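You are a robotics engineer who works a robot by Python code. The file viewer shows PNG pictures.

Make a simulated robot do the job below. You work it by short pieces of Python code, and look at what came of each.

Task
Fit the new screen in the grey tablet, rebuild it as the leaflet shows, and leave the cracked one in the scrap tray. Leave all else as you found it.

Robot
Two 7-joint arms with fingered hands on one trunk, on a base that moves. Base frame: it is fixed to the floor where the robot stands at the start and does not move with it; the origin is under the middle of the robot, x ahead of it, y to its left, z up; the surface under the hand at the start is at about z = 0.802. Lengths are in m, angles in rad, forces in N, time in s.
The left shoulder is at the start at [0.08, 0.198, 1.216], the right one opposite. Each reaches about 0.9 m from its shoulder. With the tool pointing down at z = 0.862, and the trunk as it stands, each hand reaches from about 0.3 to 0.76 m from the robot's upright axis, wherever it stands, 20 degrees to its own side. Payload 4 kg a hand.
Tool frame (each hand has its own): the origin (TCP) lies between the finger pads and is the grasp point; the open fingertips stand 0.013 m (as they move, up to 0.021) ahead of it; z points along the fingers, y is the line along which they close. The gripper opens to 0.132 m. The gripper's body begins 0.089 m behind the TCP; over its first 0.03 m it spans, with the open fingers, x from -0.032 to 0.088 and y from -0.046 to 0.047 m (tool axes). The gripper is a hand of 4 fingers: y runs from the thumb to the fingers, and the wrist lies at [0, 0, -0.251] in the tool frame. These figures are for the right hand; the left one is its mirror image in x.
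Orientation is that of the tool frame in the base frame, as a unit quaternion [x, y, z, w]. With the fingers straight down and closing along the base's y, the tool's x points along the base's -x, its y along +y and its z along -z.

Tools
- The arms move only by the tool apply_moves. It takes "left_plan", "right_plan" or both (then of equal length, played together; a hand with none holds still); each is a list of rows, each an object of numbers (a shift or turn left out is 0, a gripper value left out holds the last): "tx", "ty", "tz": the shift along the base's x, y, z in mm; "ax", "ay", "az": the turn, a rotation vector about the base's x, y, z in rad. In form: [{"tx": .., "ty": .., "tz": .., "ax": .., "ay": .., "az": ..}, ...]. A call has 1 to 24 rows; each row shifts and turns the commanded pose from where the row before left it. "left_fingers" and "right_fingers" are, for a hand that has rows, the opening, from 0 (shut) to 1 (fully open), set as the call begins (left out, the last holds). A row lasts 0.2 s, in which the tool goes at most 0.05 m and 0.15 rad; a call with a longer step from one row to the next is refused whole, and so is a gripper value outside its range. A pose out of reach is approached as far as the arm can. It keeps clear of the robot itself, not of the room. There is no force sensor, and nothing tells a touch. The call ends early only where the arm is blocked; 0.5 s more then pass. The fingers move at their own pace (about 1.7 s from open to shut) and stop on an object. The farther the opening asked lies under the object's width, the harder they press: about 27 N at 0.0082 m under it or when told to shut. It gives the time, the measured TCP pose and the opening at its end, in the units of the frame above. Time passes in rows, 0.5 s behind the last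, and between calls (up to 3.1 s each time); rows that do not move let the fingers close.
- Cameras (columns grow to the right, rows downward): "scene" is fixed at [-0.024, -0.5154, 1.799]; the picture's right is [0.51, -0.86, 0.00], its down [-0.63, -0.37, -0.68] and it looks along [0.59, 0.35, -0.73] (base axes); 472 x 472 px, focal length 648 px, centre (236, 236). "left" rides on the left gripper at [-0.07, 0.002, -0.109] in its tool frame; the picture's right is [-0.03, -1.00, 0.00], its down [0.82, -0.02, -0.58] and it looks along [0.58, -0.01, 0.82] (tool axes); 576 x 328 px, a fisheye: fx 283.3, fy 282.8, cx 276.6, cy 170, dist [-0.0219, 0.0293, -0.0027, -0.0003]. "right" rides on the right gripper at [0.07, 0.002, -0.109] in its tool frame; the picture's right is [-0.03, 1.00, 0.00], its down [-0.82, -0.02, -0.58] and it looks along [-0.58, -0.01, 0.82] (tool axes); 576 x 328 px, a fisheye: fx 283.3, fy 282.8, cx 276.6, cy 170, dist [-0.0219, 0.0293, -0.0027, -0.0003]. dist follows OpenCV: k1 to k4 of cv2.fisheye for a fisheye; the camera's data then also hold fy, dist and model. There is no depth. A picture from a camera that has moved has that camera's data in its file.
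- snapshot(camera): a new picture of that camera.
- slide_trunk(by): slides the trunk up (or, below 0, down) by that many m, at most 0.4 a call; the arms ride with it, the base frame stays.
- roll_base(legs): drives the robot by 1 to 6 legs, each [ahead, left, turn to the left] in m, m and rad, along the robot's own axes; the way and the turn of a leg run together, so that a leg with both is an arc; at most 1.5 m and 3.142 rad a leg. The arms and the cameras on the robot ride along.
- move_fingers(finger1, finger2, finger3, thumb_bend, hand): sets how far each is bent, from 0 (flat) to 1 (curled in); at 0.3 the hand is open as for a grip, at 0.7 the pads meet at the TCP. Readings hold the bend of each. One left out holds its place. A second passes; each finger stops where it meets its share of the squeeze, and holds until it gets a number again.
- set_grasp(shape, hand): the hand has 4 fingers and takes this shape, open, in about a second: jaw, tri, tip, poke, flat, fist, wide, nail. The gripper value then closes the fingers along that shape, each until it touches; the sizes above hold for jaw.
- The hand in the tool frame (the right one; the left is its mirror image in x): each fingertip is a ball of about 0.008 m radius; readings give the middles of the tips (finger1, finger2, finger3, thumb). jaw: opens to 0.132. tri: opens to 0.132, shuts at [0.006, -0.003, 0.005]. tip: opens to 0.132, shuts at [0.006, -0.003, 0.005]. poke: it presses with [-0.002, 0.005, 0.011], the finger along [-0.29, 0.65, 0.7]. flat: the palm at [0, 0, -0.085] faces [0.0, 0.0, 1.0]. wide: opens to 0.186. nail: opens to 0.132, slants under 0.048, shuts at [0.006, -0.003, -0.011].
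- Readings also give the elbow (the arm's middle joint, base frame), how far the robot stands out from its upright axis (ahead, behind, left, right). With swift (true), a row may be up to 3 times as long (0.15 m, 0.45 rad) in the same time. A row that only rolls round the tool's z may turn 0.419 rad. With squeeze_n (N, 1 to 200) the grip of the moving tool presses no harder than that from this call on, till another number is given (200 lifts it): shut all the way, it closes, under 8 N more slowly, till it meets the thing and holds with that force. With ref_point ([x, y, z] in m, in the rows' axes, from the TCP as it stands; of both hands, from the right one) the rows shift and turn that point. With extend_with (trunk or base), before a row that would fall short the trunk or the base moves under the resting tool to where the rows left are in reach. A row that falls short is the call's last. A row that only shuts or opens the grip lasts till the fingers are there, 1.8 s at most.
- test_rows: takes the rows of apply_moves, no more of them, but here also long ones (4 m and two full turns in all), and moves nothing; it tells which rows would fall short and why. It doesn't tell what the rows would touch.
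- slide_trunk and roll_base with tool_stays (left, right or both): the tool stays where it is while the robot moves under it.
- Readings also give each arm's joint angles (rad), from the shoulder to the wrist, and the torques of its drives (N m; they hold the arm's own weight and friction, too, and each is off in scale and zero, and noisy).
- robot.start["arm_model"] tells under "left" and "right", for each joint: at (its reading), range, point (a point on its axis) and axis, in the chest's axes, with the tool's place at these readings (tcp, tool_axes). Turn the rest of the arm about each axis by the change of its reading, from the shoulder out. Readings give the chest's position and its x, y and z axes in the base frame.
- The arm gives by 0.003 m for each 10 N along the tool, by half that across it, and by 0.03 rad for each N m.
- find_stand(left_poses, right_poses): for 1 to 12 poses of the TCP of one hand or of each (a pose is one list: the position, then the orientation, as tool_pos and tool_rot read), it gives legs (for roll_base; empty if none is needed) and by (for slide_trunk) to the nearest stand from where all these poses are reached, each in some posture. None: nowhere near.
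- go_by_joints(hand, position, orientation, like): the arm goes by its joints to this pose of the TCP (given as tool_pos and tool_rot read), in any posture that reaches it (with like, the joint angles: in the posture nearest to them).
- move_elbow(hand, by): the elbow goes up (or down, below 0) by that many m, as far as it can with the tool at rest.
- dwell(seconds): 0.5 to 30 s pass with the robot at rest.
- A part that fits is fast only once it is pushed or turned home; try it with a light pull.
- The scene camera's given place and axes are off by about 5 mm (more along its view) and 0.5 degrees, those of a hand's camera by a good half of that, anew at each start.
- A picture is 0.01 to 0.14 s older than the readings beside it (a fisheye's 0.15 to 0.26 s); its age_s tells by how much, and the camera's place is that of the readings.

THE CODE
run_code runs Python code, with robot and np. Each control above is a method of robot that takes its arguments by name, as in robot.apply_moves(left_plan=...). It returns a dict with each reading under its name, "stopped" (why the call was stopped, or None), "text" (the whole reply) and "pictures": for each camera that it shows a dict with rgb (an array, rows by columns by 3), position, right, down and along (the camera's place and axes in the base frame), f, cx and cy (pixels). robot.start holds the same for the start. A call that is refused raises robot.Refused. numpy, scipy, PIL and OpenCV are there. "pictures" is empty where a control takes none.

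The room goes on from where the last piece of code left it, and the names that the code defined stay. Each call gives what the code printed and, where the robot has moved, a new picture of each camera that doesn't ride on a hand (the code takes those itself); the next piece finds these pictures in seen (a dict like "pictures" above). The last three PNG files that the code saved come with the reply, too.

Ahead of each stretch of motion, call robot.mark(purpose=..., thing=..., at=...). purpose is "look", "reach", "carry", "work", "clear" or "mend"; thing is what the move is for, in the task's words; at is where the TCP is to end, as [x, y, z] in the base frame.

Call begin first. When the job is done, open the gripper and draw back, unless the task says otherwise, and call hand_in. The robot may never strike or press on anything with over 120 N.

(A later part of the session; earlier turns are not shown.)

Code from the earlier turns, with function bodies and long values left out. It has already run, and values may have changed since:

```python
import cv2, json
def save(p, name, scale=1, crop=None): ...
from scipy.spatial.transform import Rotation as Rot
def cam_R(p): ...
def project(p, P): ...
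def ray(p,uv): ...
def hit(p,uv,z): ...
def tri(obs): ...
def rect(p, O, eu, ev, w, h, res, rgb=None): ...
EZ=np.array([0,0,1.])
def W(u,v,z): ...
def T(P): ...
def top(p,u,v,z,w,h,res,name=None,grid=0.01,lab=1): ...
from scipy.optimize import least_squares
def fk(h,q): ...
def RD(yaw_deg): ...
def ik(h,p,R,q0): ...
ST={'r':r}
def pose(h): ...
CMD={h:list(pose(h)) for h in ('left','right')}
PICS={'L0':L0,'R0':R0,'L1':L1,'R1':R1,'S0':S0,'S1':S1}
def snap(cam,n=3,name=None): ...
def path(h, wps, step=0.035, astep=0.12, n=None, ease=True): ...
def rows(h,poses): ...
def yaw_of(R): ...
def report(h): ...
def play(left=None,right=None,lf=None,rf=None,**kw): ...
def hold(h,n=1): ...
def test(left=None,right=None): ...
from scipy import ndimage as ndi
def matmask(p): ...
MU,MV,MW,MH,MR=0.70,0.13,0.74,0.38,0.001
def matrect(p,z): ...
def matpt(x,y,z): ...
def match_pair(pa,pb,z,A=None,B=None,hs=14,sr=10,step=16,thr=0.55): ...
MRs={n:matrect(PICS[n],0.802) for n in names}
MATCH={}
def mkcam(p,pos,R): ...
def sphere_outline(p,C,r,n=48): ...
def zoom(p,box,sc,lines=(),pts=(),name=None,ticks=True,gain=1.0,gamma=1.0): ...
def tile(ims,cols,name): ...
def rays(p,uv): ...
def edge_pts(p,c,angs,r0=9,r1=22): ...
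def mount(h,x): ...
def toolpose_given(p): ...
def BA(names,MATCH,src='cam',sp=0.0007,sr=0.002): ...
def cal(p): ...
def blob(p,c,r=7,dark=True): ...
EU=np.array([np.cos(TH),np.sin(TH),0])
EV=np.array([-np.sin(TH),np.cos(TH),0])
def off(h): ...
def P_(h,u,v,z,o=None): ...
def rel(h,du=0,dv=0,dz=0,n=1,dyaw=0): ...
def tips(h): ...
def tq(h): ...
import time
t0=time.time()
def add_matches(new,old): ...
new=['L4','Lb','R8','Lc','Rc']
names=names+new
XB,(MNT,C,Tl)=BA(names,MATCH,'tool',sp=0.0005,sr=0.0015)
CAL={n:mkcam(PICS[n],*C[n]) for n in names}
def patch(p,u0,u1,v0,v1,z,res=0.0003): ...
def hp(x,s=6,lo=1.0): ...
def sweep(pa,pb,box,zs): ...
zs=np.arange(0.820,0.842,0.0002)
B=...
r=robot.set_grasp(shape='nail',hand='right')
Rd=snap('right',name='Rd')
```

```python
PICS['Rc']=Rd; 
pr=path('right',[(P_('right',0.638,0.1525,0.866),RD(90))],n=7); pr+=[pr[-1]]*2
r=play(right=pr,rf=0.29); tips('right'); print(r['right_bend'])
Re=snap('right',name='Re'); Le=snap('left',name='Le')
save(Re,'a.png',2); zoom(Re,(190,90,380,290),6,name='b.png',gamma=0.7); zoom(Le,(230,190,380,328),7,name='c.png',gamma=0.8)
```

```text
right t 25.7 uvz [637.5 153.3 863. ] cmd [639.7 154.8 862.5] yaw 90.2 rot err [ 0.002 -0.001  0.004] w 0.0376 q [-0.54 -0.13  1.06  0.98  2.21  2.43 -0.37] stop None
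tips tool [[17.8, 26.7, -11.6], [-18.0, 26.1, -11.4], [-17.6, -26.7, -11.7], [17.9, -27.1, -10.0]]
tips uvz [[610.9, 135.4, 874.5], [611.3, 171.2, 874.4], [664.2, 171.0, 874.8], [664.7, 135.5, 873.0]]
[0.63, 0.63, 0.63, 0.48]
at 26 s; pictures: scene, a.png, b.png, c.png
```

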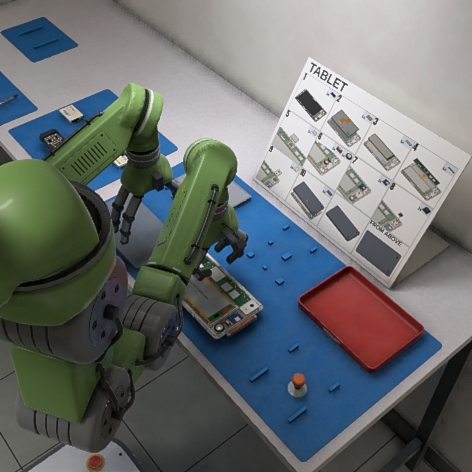

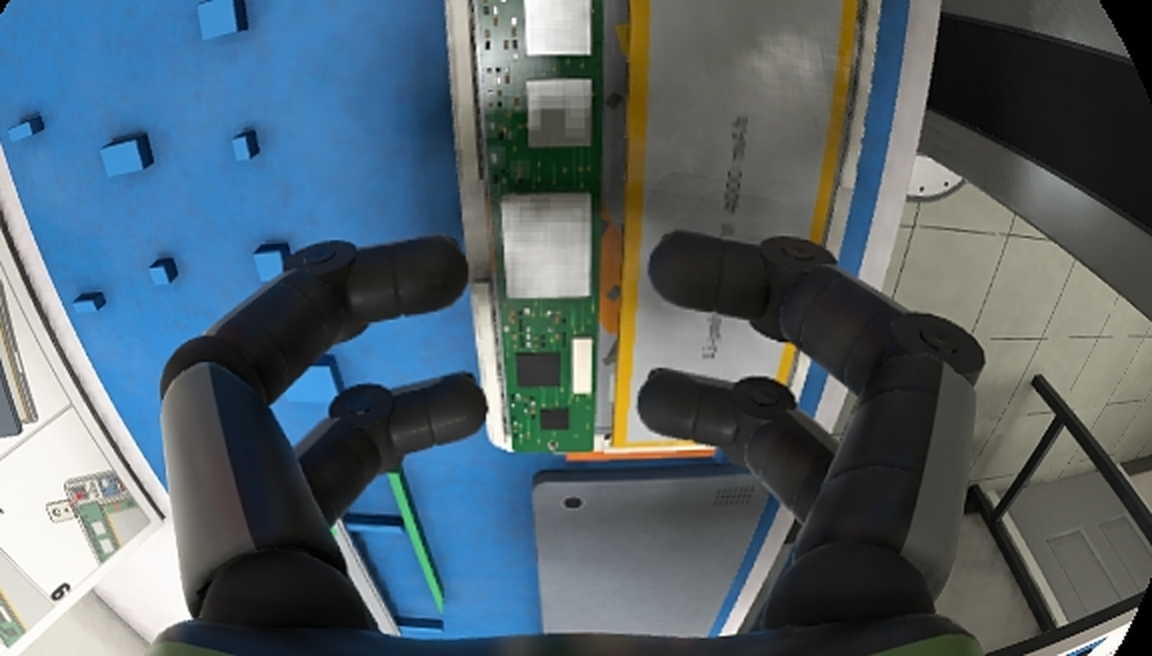

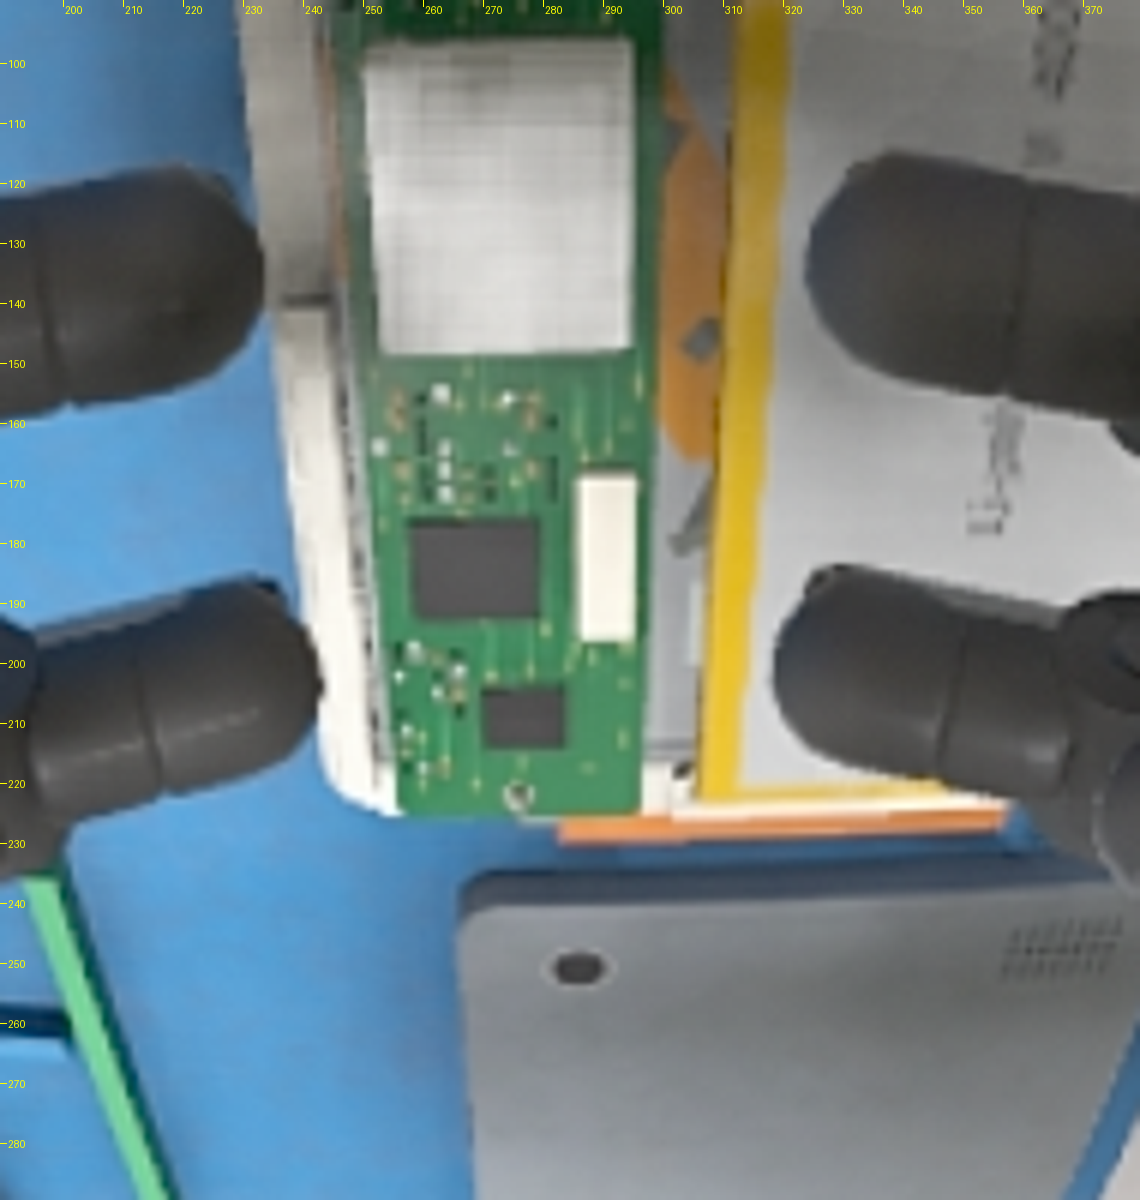

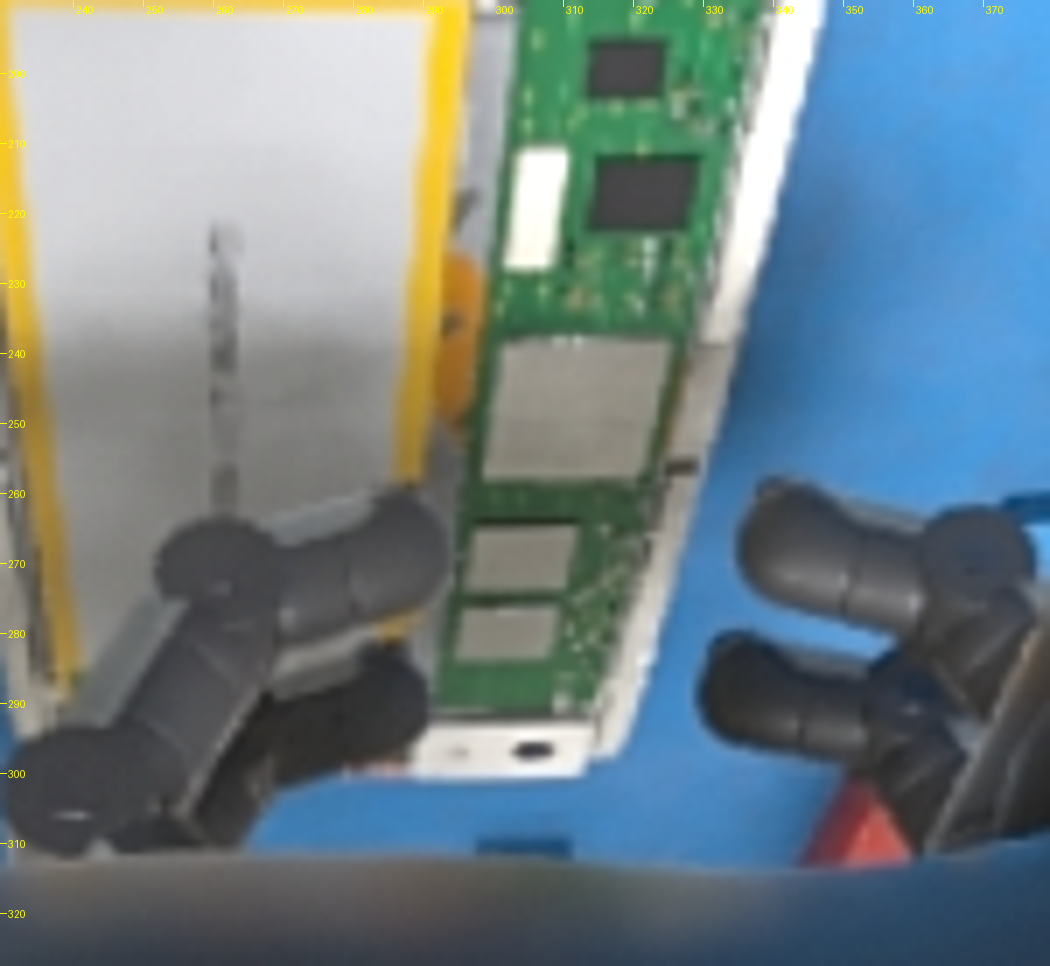

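```python
PICS['Rc']=Rd; PICS['Rc']['cam']='right'
for k in list(MATCH):
    if 'Rc' in k or 'Lc' in k: del MATCH[k]
names=[n for n in names if n not in('Rc','Lc')]
add_matches(['Rc','Lc','Re','Le'],names); names+=['Rc','Lc','Re','Le']
XB,(MNT,C,Tl)=BA(names,MATCH,'tool',sp=0.0006,sr=0.0015)
CAL={n:mkcam(PICS[n],*C[n]) for n in names}
tp,Rt=Tl['Re']; print(T(tp)*1000)
tw=[tp+Rt@np.array(t) for t in ([.018,.0268,-.0112],[-.018,.0268,-.0112],[-.018,-.0268,-.0112],[.018,-.0268,-.0112])]
a=zoom(CAL['Le'],(245,250,305,305),14,[sphere_outline(CAL['Le'],t,0.008) for t in tw],gamma=0.55)
b=zoom(CAL['Le'],(322,250,382,305),14,[sphere_outline(CAL['Le'],t,0.008) for t in tw],gamma=0.55)
tile([a,b],2,'a.png')
ims=[zoom(CAL['Re'],bx,10,[sphere_outline(CAL['Re'],t,0.008) for t in tw],gamma=0.5) for bx in ((170,105,245,165),(315,105,390,165),(180,175,255,235),(310,175,385,235))]
tile(ims,2,'b.png')
```

```text
L1 Rc 28 [ 0.79  2.56 -0.4 ] [0.1  0.41 0.33]
L2 Rc 27 [ 0.78  2.56 -0.2 ] [0.1  0.37 0.39]
L3 Rc 23 [ 0.71  2.77 -0.55] [0.08 0.36 0.52]
R1 Rc 24 [ 0.77  1.8  -0.72] [0.08 0.47 0.26]
R3 Rc 25 [ 0.74  1.76 -0.91] [0.09 0.42 0.45]
L4 Rc 8 [ 0.61  2.51 -1.04] [0.05 0.48 0.55]
R8 Rc 28 [ 0.77  1.76 -0.98] [0.1  0.44 0.76]
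L1 Lc 24 [ 0.72 -0.94  2.07] [0.05 0.9  0.27]
L2 Lc 13 [ 0.7  -1.16  1.87] [0.08 1.11 0.4 ]
L3 Lc 20 [ 0.71 -1.48  1.66] [0.09 0.56 0.65]
R1 Lc 19 [ 0.71 -2.67  1.68] [0.05 0.58 0.74]
R3 Lc 17 [ 0.7  -2.4   1.57] [0.07 0.6  0.37]
L4 Lc 4 [ 0.64 -1.36  2.05] [0.03 0.51 0.48]
Lb Lc 8 [0.81 0.45 2.47] [0.11 0.37 1.2 ]
R8 Lc 19 [ 0.74 -2.67  1.58] [0.05 0.48 0.37]
L1 Re 28 [0.83 0.39 1.93] [0.07 0.61 0.37]
L2 Re 34 [0.83 0.58 2.12] [0.08 0.61 0.39]
L3 Re 19 [0.64 0.41 1.83] [0.06 0.38 0.57]
R1 Re 17 [ 0.75 -0.32  1.57] [0.08 0.53 0.69]
R3 Re 7 [ 0.76 -0.4   0.97] [0.09 0.36 0.39]
L4 Re 5 [0.6  0.18 1.65] [0.04 0.14 0.45]
R8 Re 9 [ 0.72 -0.36  0.84] [0.08 0.52 0.38]
Rc Re 24 [ 0.82 -2.14  1.97] [0.1  0.5  0.41]
Lc Re 16 [ 0.71  2.58 -0.65] [0.09 0.28 0.61]
L1 Le 17 [ 0.69 -1.55  0.77] [0.07 0.33 0.34]
L2 Le 10 [ 0.62 -1.56  0.23] [0.08 0.46 0.47]
L3 Le 9 [ 0.71 -1.49  0.05] [0.1  0.23 0.28]
R1 Le 12 [ 0.68 -2.67  0.52] [0.08 0.24 0.38]
R3 Le 10 [ 0.68 -2.81  0.04] [0.06 0.35 0.48]
Lb Le 8 [ 0.7  -0.61 -0.28] [0.08 0.23 0.59]
R8 Le 8 [ 0.69 -2.67  0.22] [0.05 0.27 0.59]
Lc Le 37 [ 0.89 -1.03 -1.23] [0.09 0.57 0.78]
Re Le 4 [ 0.71 -2.85 -1.43] [0.07 0.29 0.51]
tool cost 1396.104888606178 3006
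left [-3.1 -0.6 -2.8 -7.1  5.2  0.8] [0.2 0.2 0.3 0.9 0.9 0.7]
right [ 1.8 -1.6 -2.7  2.6  0.2 -2.4] [0.2 0.2 0.3 0.9 1.  0.8]
plane,ball [-0.19  1.29 -1.38  0.27] [0.37 0.75 0.75 0.13]
  L1 [ 0.9 -0.5 -0.2 -0.8  1.6 -1.1]
  L2 [-0.6 -0.7 -0.1  0.3  0.3 -1.1]
  L3 [-0.1 -0.3 -0.4  0.4 -0.2  0.8]
  R1 [ 0.6 -0.1 -0.5 -0.3 -2.2 -1.3]
  R3 [ 0.1 -0.4 -1.1 -1.3  1.4  1.5]
  L4 [-0.1  0.6 -0.4  2.7  2.4 -0.1]
  Lb [-0.3 -0.8 -0.2 -0.9  0.2 -0.2]
  R8 [-0.2  0.1  0.4 -0.3  0.1  1.2]
  Rc [-0.7  1.8  0.   0.4 -1.4  0.2]
  Lc [ 0.6  1.2  1.5 -1.3 -1.7  0.7]
  Re [ 0.3 -0.2  1.1 -0.4  0.3 -0.4]
  Le [-0.5 -0.7 -0.1 -1.  -0.6  0.4]
[637.88209545 153.25244729 864.11445343]
at 26 s; pictures: a.png, b.png
```

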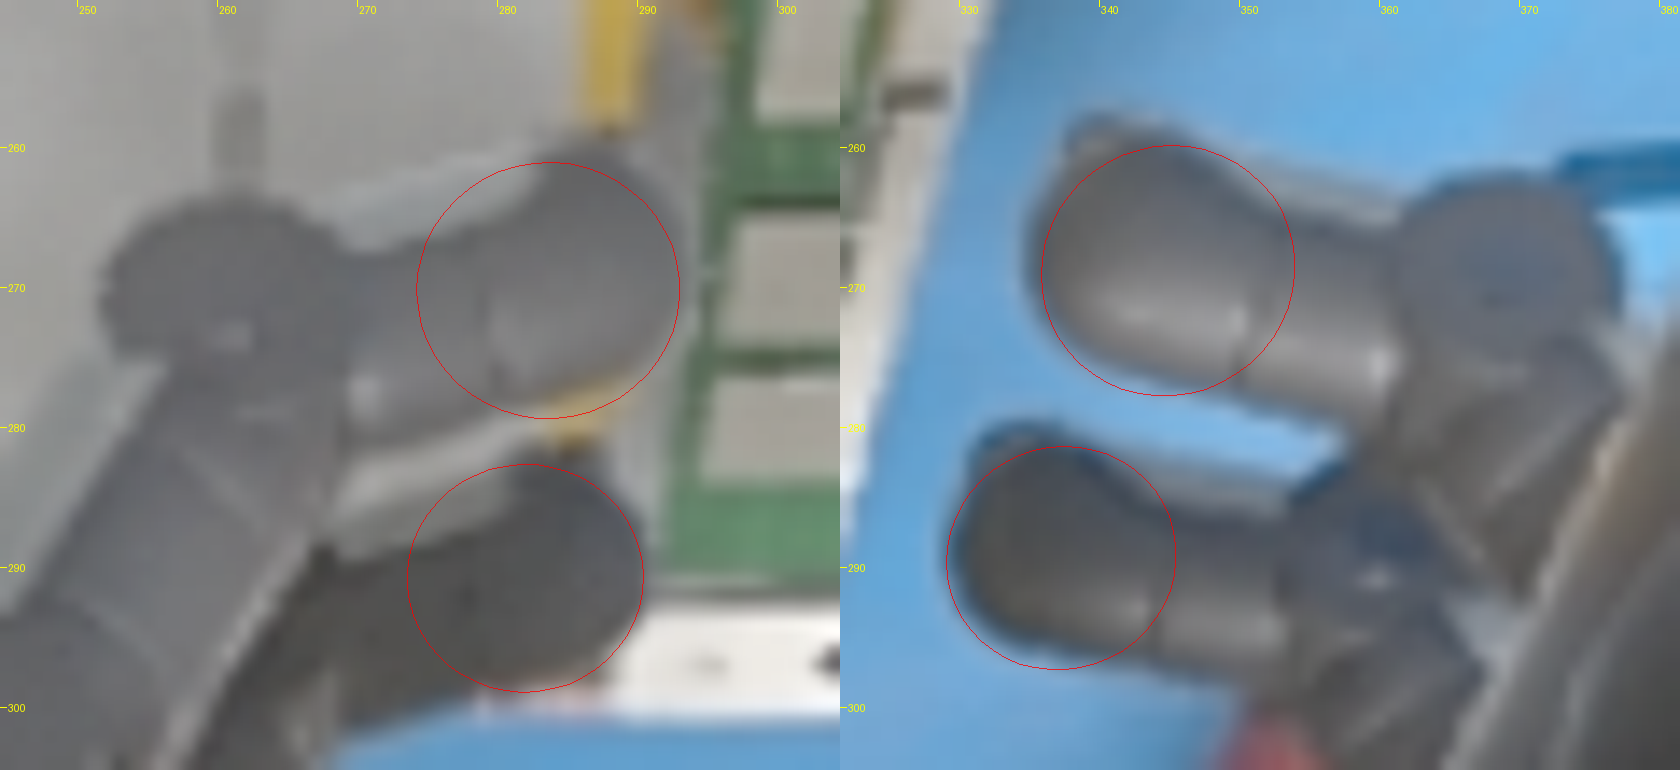

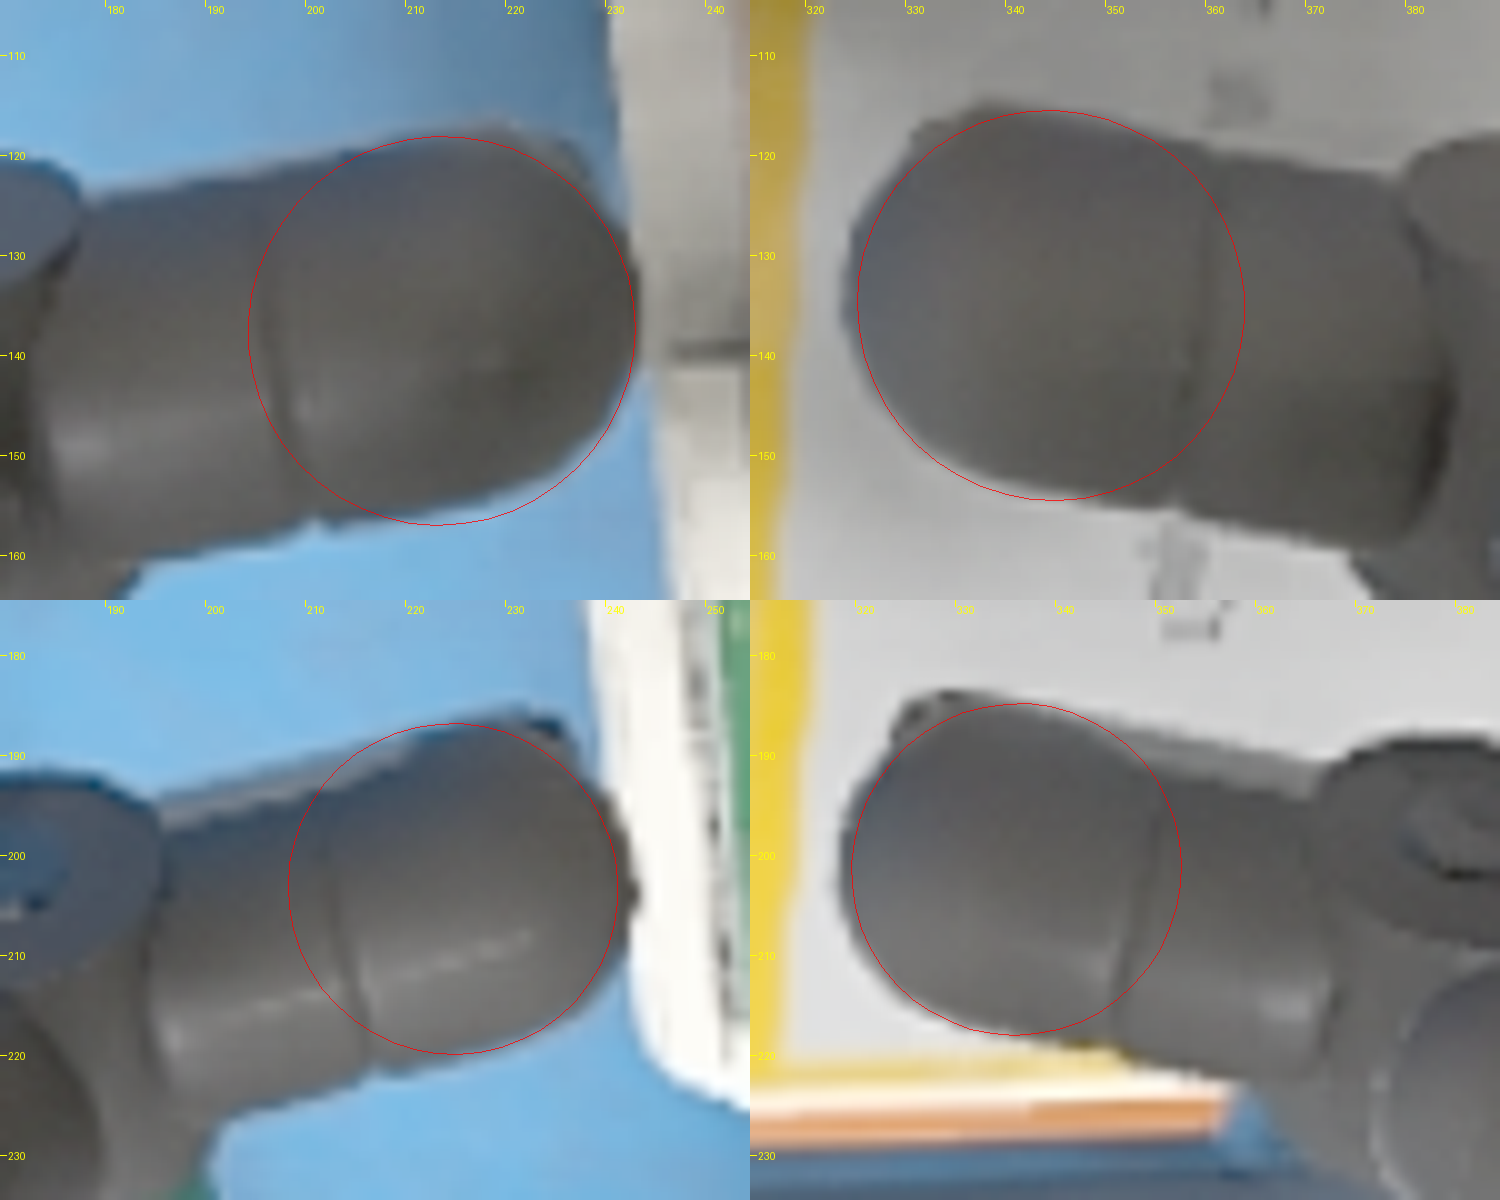

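```python
obsN=[('Re',-1,-1,+1,(235.3,186.3)),('Re',-1,1,+1,(324.7,184.8)),('Re',1,1,+1,(331,117.2)),('Re',1,-1,+1,(226.5,118.6)),('Le',-1,-1,-1,(337.8,258.3)),('Le',1,-1,-1,(331.5,280.8)),('Le',-1,1,-1,(288.7,259.3))]
def f(x):
    w,y,z=x; res=[]
    for n,sx,sy,sw,uv in obsN:
        X=tp+Rt@np.array([sx*0.018+sw*w/2,sy*y,z]); e=project(CAL[n],X)-np.array(uv)
        if n=='Le': e=e-np.array([0,-0.8])
        res+=list(e)
    return res
s_=least_squares(f,[0.008,0.022,-0.003],x_scale=0.001); print(s_.x*1000,np.round(s_.fun,1))
zs=np.arange(0.822,0.840,0.0001)
B={'batt text':(0.586,0.598,0.105,0.12),'chips L':(0.634,0.656,0.182,0.222),'conn':(0.629,0.638,0.176,0.206),'shield':(0.633,0.653,0.128,0.169),'pcb1':(0.637,0.655,0.167,0.183),'pcb2':(0.648,0.655,0.09,0.128),'screen':(0.6225,0.6258,0.10,0.2)}
for k,b in B.items(): print(k,sweep(CAL['Le'],CAL['Re'],b,zs),sweep(CAL['Lc'],CAL['Re'],b,zs),sweep(CAL['Lc'],CAL['Rc'],b,zs),sweep(CAL['Re'],CAL['Rc'],b,zs))
tile([top(CAL[n],0.638,0.147,0.831,0.11,0.06,0.0001,None,0.005,2) for n in ('Re','Le')],1,'a.png')
tile([top(CAL[n],0.638,0.147,0.831,0.11,0.06,0.0001,None,0.005,2) for n in ('Rc','Lc')],1,'b.png')
```

```text
[ 7.40316559 22.20890832 -1.95582953] [ 0.2 -0.8  0.2 -1.  -0.4  0.2  0.5  0.8  1.3  0.8  0.7 -0.2  0.2  0.7]
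batt text (np.float64(829.4), 0.12) (np.float64(835.9), 0.72) (np.float64(835.3), 0.79) (np.float64(834.7), 0.89)
chips L (np.float64(832.5), 0.72) (np.float64(832.5), 0.71) (np.float64(832.4), 0.79) (np.float64(832.0), 0.74)
conn (np.float64(833.8), 0.9) (np.float64(834.1), 0.87) (np.float64(833.9), 0.9) (np.float64(833.6), 0.94)
shield (np.float64(833.6), 0.62) (np.float64(833.8), 0.54) (np.float64(834.0), 0.52) (np.float64(833.6), 0.64)
pcb1 (np.float64(832.6), 0.73) (np.float64(832.6), 0.68) (np.float64(832.5), 0.67) (np.float64(831.2), 0.69)
pcb2 (np.float64(832.1), 0.32) (np.float64(832.3), 0.26) (np.float64(832.7), 0.59) (np.float64(831.9), 0.46)
screen (np.float64(831.2), 0.83) (np.float64(831.3), 0.82) (np.float64(831.2), 0.89) (np.float64(830.6), 0.86)
at 26 s; pictures: a.png, b.png
```

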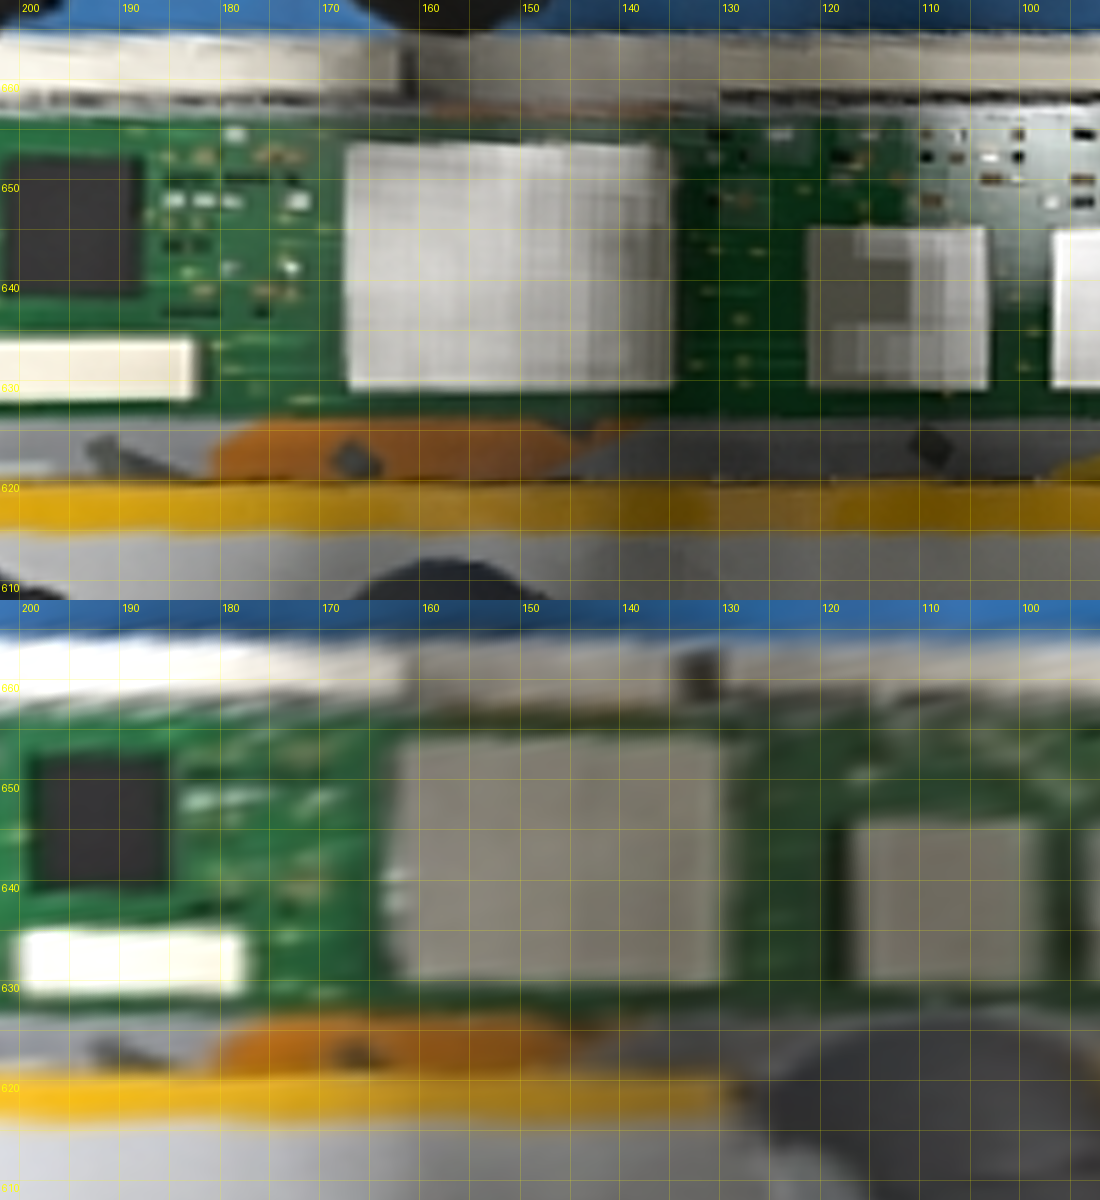

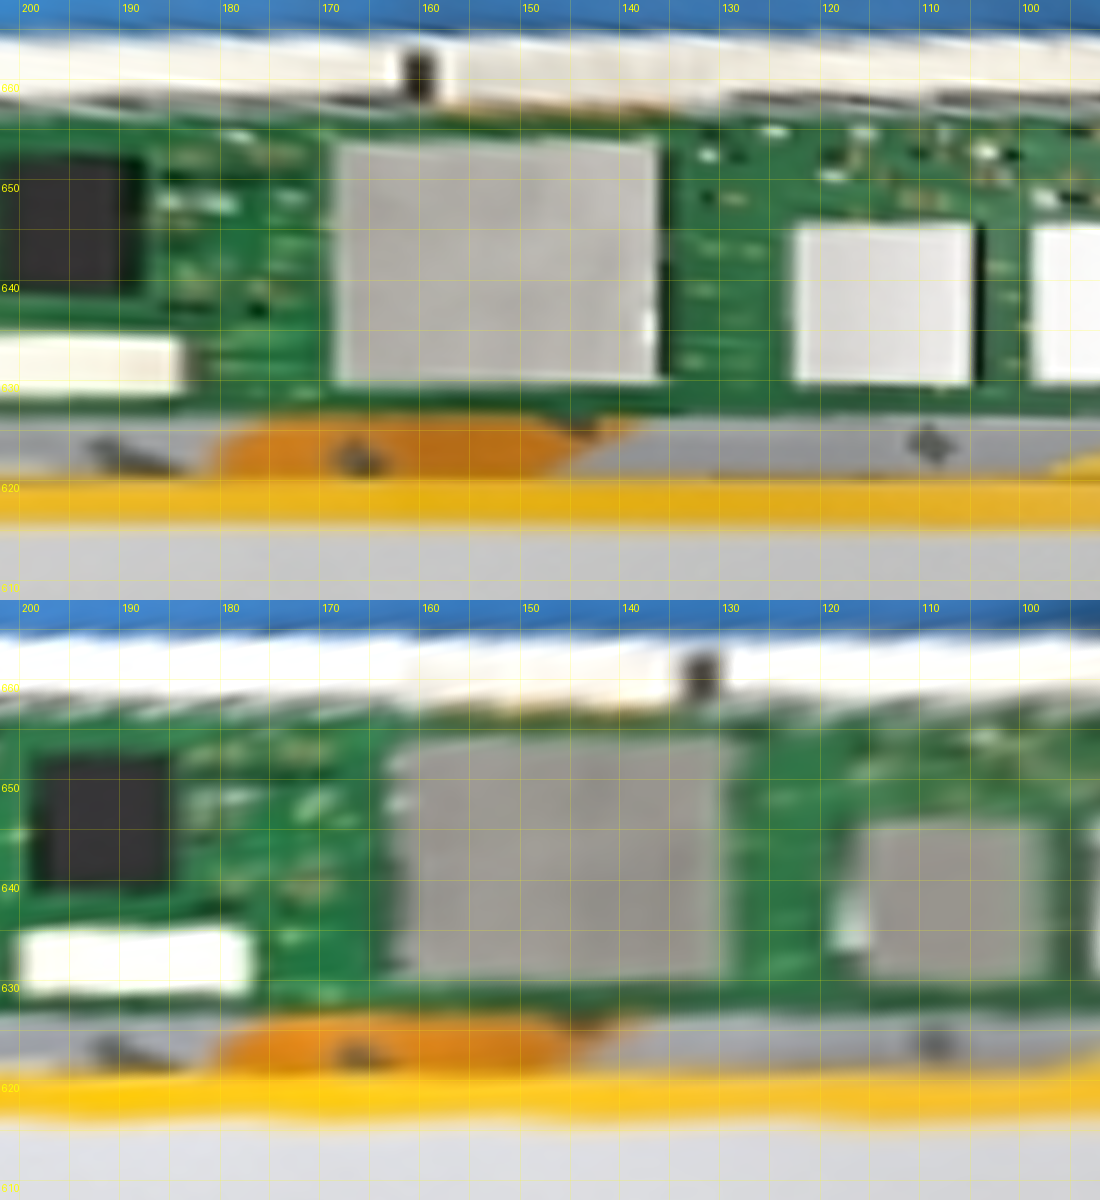

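```python
robot.mark(purpose='reach',thing='battery',at=list(W(0.5905,0.146,0.84)))
o=Tl['Re'][0]-CMD['right'][0]
pr=path('right',[(P_('right',0.5905,0.146,0.861,o),RD(89.8))],n=4); pr+=[pr[-1]]*2
r=play(right=pr,rf=0.42); tips('right'); print(r['right_bend'])
Rf=snap('right',name='Rf'); Lf=snap('left',name='Lf')
save(Rf,'a.png',2); zoom(Lf,(170,210,370,328),7,name='c.png',gamma=0.7)
```

```text
right t 27.0 uvz [590.6 145.2 859.4] cmd [592.3 147.6 859.4] yaw 89.8 rot err [ 0.002 -0.001  0.   ] w 0.054 q [-0.59 -0.33  1.13  1.12  2.18  2.48 -0.36] stop None
tips tool [[17.8, 36.6, -5.8], [-17.5, 35.5, -5.6], [-17.4, -36.1, -5.9], [17.5, -35.1, -5.9]]
tips uvz [[553.9, 127.5, 865.1], [555.1, 162.8, 865.0], [626.7, 162.5, 865.4], [625.6, 127.6, 865.3]]
[0.55, 0.55, 0.55, 0.4]
at 27 s; pictures: scene, a.png, c.png
```

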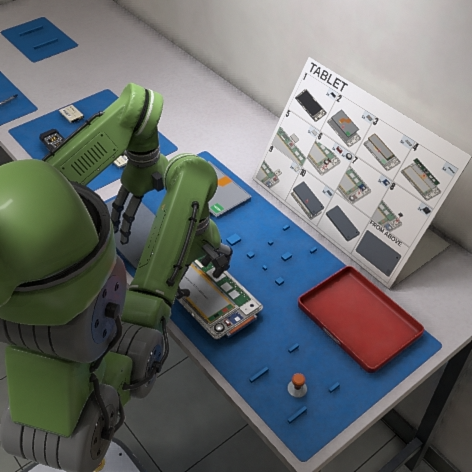

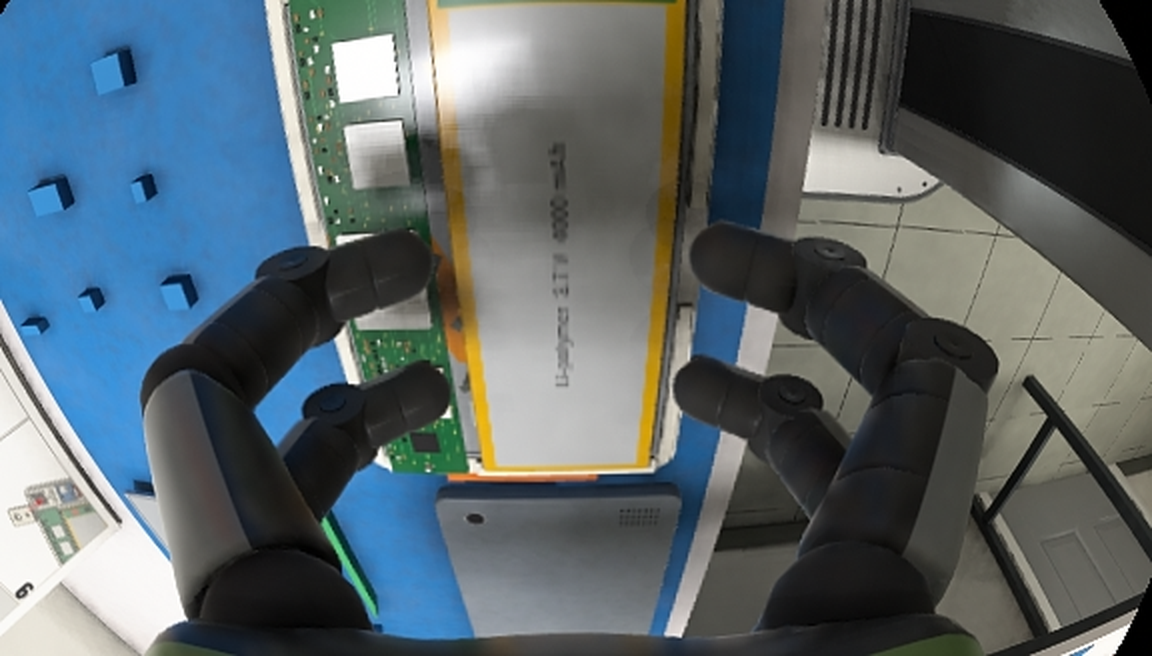

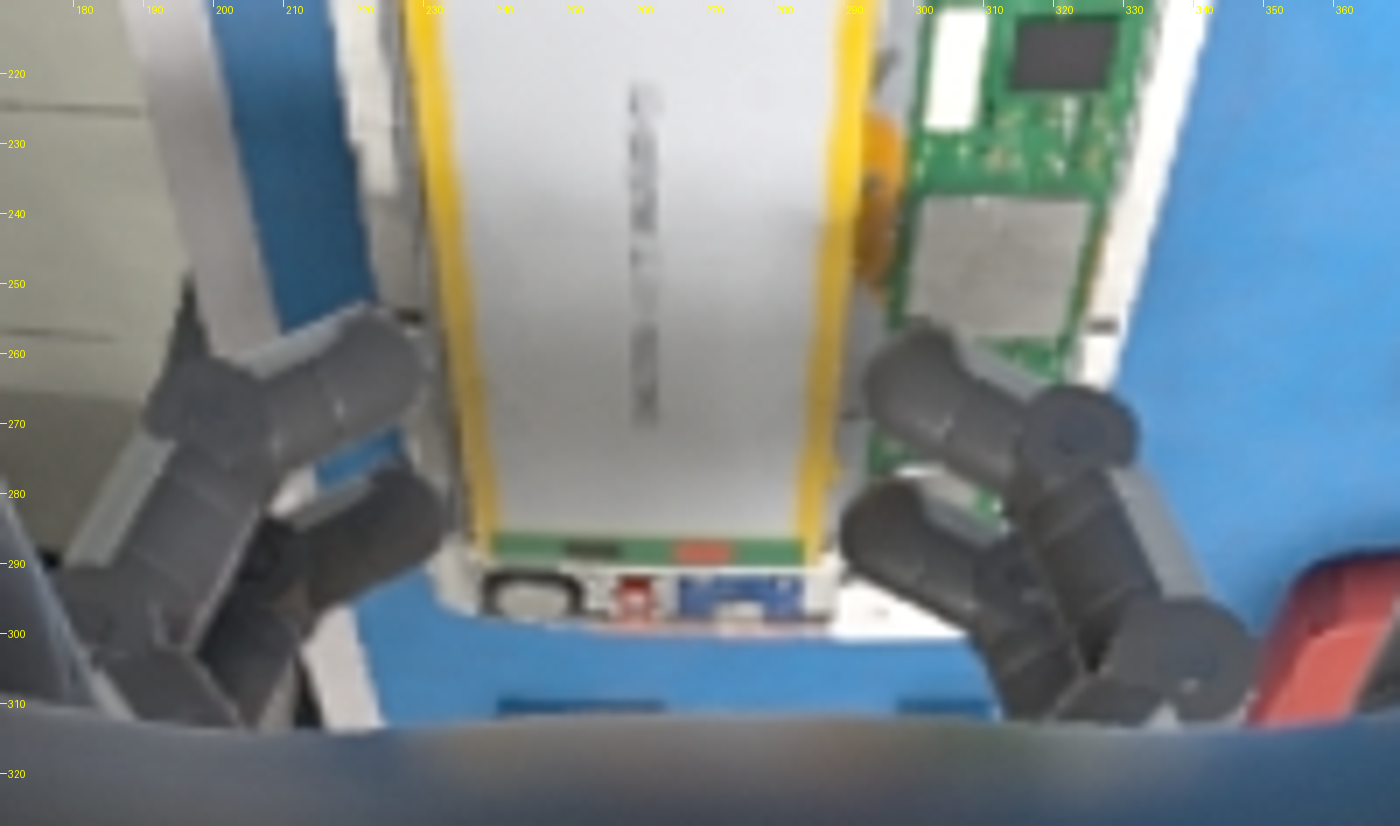

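```python
def zmat(u,v): return 0.802+XB[12]+XB[13]*(u-0.7)+XB[14]*(v-0.13)
def matgrid():
    Wd=int(round(MW/MR));Hd=int(round(MH/MR))
    xx,yy=np.meshgrid(np.arange(Wd),np.arange(Hd)); u=MU-(yy-Hd/2)*MR; v=MV-(xx-Wd/2)*MR
    return u[...,None]*EU+v[...,None]*EV+zmat(u,v)[...,None]*EZ
def matrect2(p):
    x=np.asarray(p['rgb']).astype(np.float32); g=np.log(x.sum(2)+10)
    m=project(p,MG).astype(np.float32)
    G=cv2.remap(g,m[...,0],m[...,1],cv2.INTER_CUBIC); K=(cv2.remap(matmask(p).astype(np.float32),m[...,0],m[...,1],cv2.INTER_LINEAR)>0.99).astype(np.float32)
    lo=cv2.GaussianBlur(G*K,(0,0),4)/np.maximum(cv2.GaussianBlur(K,(0,0),4),1e-3)
    hi=cv2.GaussianBlur(G*K,(0,0),1.0)/np.maximum(cv2.GaussianBlur(K,(0,0),1.0),1e-3)
    D=MG-p['position']; d=np.linalg.norm(D,axis=2); w=(np.abs(D[...,2])/d**3)
    return np.clip(hi-lo,-.03,.03)*K,K,w*K
def build_map(ns):
    global MG,MAP,MAPK
    MG=matgrid(); a=0;b=0
    for n in ns:
        G,K,w=matrect2(CAL[n]); w=w*ndi.binary_erosion(K,iterations=1); a=a+G*w; b=b+w
    MAPK=(b>0).astype(np.float32); MAP=(a/np.maximum(b,1e-9)).astype(np.float32)
build_map(names)
def loc(p,verbose=True,sp=0.001,sr=0.002,extra=None):
    h=p['cam']; m=MNT[h]; tp0=p['tp']; R0_=Rot.from_quat(p['tq']).as_matrix(); x=np.zeros(6)
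    def cam(x):
        tp=tp0+x[:3]; Rt=Rot.from_rotvec(x[3:]).as_matrix()@R0_; c=mkcam(p,tp+Rt@m[0],Rt@m[1]); c['TP']=tp; c['TR']=Rt; return c
    for it,sr_ in enumerate((5,3)):
        c=cam(x); G,K,w=matrect2(c); hs=12; X=[];U=[];S=[]
        for y in range(hs+sr_,G.shape[0]-hs-sr_,12):
            for x_ in range(hs+sr_,G.shape[1]-hs-sr_,12):
                ka=K[y-hs:y+hs+1,x_-hs:x_+hs+1]
                if ka.mean()<0.45: continue
                sl=np.s_[y-hs-sr_:y+hs+sr_+1,x_-hs-sr_:x_+hs+sr_+1]; ga=G[y-hs:y+hs+1,x_-hs:x_+hs+1]; gb=MAP[sl]; kb=MAPK[sl]
                cc=lambda b,a: cv2.matchTemplate(b.astype(np.float32),a.astype(np.float32),cv2.TM_CCORR)
                n=cc(kb,ka); s=cc(gb,ga)/np.sqrt(np.maximum(cc(gb*gb,ka)*cc(kb,ga*ga),1e-12)); s[n<0.4*ka.size]=0
                j,i=np.unravel_index(s.argmax(),s.shape)
                if s[j,i]<0.58 or j in(0,2*sr_) or i in(0,2*sr_) or min(s[j,i-1],s[j,i+1],s[j-1,i],s[j+1,i])<=0: continue
                dx=0.5*(s[j,i-1]-s[j,i+1])/(s[j,i-1]-2*s[j,i]+s[j,i+1]); dy=0.5*(s[j-1,i]-s[j+1,i])/(s[j-1,i]-2*s[j,i]+s[j+1,i])
                U.append(project(c,MG[y,x_])); X.append(MG[y,x_]-(i-sr_+dx)*MR*EV-(j-sr_+dy)*MR*EU); S.append(0.6)
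        if extra:
            for Xe,Ue in extra(c): X.append(Xe);U.append(Ue);S.append(0.25)
        if len(X)<3:
            print('loc: no matches'); return cam(x)
        X=np.array(X);U=np.array(U);S=np.array(S)[:,None]
        def f(x):
            e=((project(cam(x),X)-U)/S).ravel(); return np.r_[e/(1+(e/1.5)**2)**0.25,x[:3]/sp,x[3:]/sr]
        s_=least_squares(f,x,x_scale=0.001); x=s_.x
    c=cam(x); sd=np.sqrt(np.diag(np.linalg.inv(s_.jac.T@s_.jac)))
    if verbose: print('loc',h,'n',len(X),'rms px %.2f'%np.sqrt(np.mean((project(c,X)-U)**2)),'TCP',(T(c['TP'])*1000).round(2),'yaw %.2f'%yaw_of(Rot.from_matrix(c['TR'])),'tool z',T(c['TR'][:,2])[:2].round(4),'corr',(T(x[:3])*1000).round(1),'sd',(sd[:3]*1000).round(2))
    return c
for n in ('Re','Le','Rf','Lf'): CAL[n]=loc(PICS[n])
top(CAL['Rf'],0.595,0.14,0.835,0.16,0.11,0.00013,'a.png',0.005,2)
```

```text
loc right n 174 rms px 0.22 TCP [637.99 153.11 864.11] yaw 90.23 tool z [0.0007 0.002 ] corr [ 0.5 -0.2  1.1] sd [0.09 0.11 0.2 ]
loc left n 113 rms px 0.27 TCP [600.2  301.46 901.35] yaw 90.00 tool z [0.0002 0.0039] corr [-0.  -0.8  0.1] sd [0.17 0.16 0.25]
loc right n 174 rms px 0.23 TCP [590.93 145.91 859.81] yaw 89.91 tool z [0.0015 0.0026] corr [0.4 0.7 0.4] sd [0.11 0.15 0.24]
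loc left n 147 rms px 0.25 TCP [600.23 301.44 901.22] yaw 90.01 tool z [-0.0002  0.0033] corr [-0.  -0.7 -0.2] sd [0.16 0.13 0.24]
at 27 s; pictures: a.png
```

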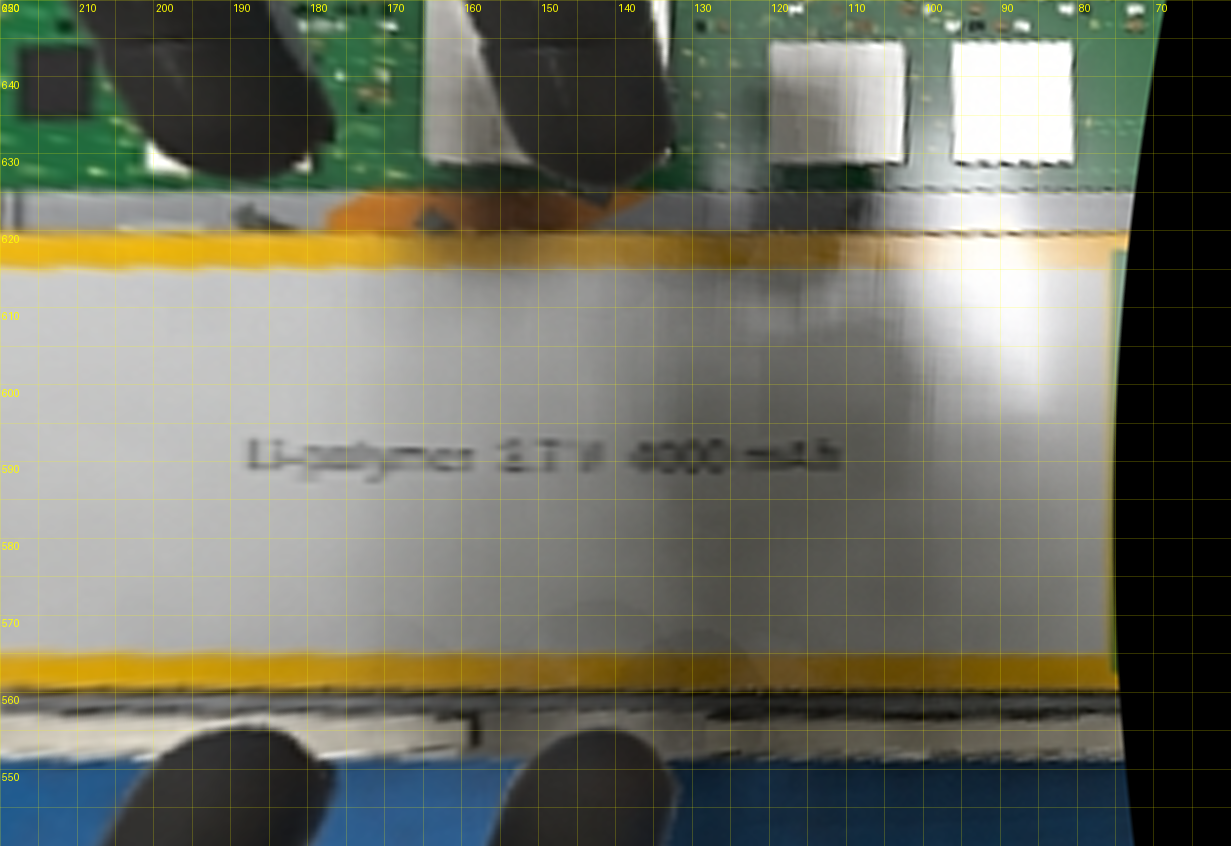

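```python
OFF={'right':CAL['Rf']['TP']-CMD['right'][0],'left':CAL['Lf']['TP']-CMD['left'][0]}
def Q(h,u,v,z): return W(u,v,z)-OFF[h]
def look(h,name,upd=True,**k):
    p=snap(h,name=name); c=loc(p,**k); CAL[name]=c
    if upd: OFF[h]=c['TP']-CMD[h][0]
    return c
def tail(ps,n=1): return ps+[ps[-1]]*n
pr=tail(path('right',[(Q('right',0.5901,0.146,0.841),RD(89.9))],n=3),2)
r=play(right=pr,rf=0.395); tips('right'); print(r['right_bend']); tq('right')
c=look('right','Rg'); l=look('left','Lg')
zoom(c,(130,90,430,240),4,name='a.png',gamma=0.7); zoom(l,(170,210,370,328),7,name='c.png',gamma=0.7)
```

```text
right t 28.1 uvz [590.8 146.7 841.9] cmd [591.5 147.7 840.6] yaw 89.8 rot err [ 0.002 -0.001 -0.002] w 0.0531 q [-0.59 -0.31  1.06  1.13  2.22  2.41 -0.31] stop None
tips tool [[18.3, 33.6, -7.6], [-18.3, 32.7, -7.3], [-18.4, -33.8, -7.6], [18.4, -33.7, -8.0]]
tips uvz [[557.1, 128.5, 849.4], [558.1, 165.1, 849.2], [624.6, 165.0, 849.6], [624.4, 128.2, 849.9]]
[0.57, 0.57, 0.57, 0.4]
torques [0.42, 7.16, 12.53, 6.47, -0.08, -0.13, 0.12]
loc right n 141 rms px 0.17 TCP [591.08 145.99 841.27] yaw 89.90 tool z [-0.0011  0.0011] corr [ 0.3 -0.7 -0.6] sd [0.13 0.15 0.23]
loc left n 141 rms px 0.24 TCP [600.22 301.41 901.33] yaw 90.01 tool z [0.0003 0.004 ] corr [-0.  -0.7 -0.1] sd [0.16 0.14 0.24]
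at 28 s; pictures: scene, a.png, c.png
```

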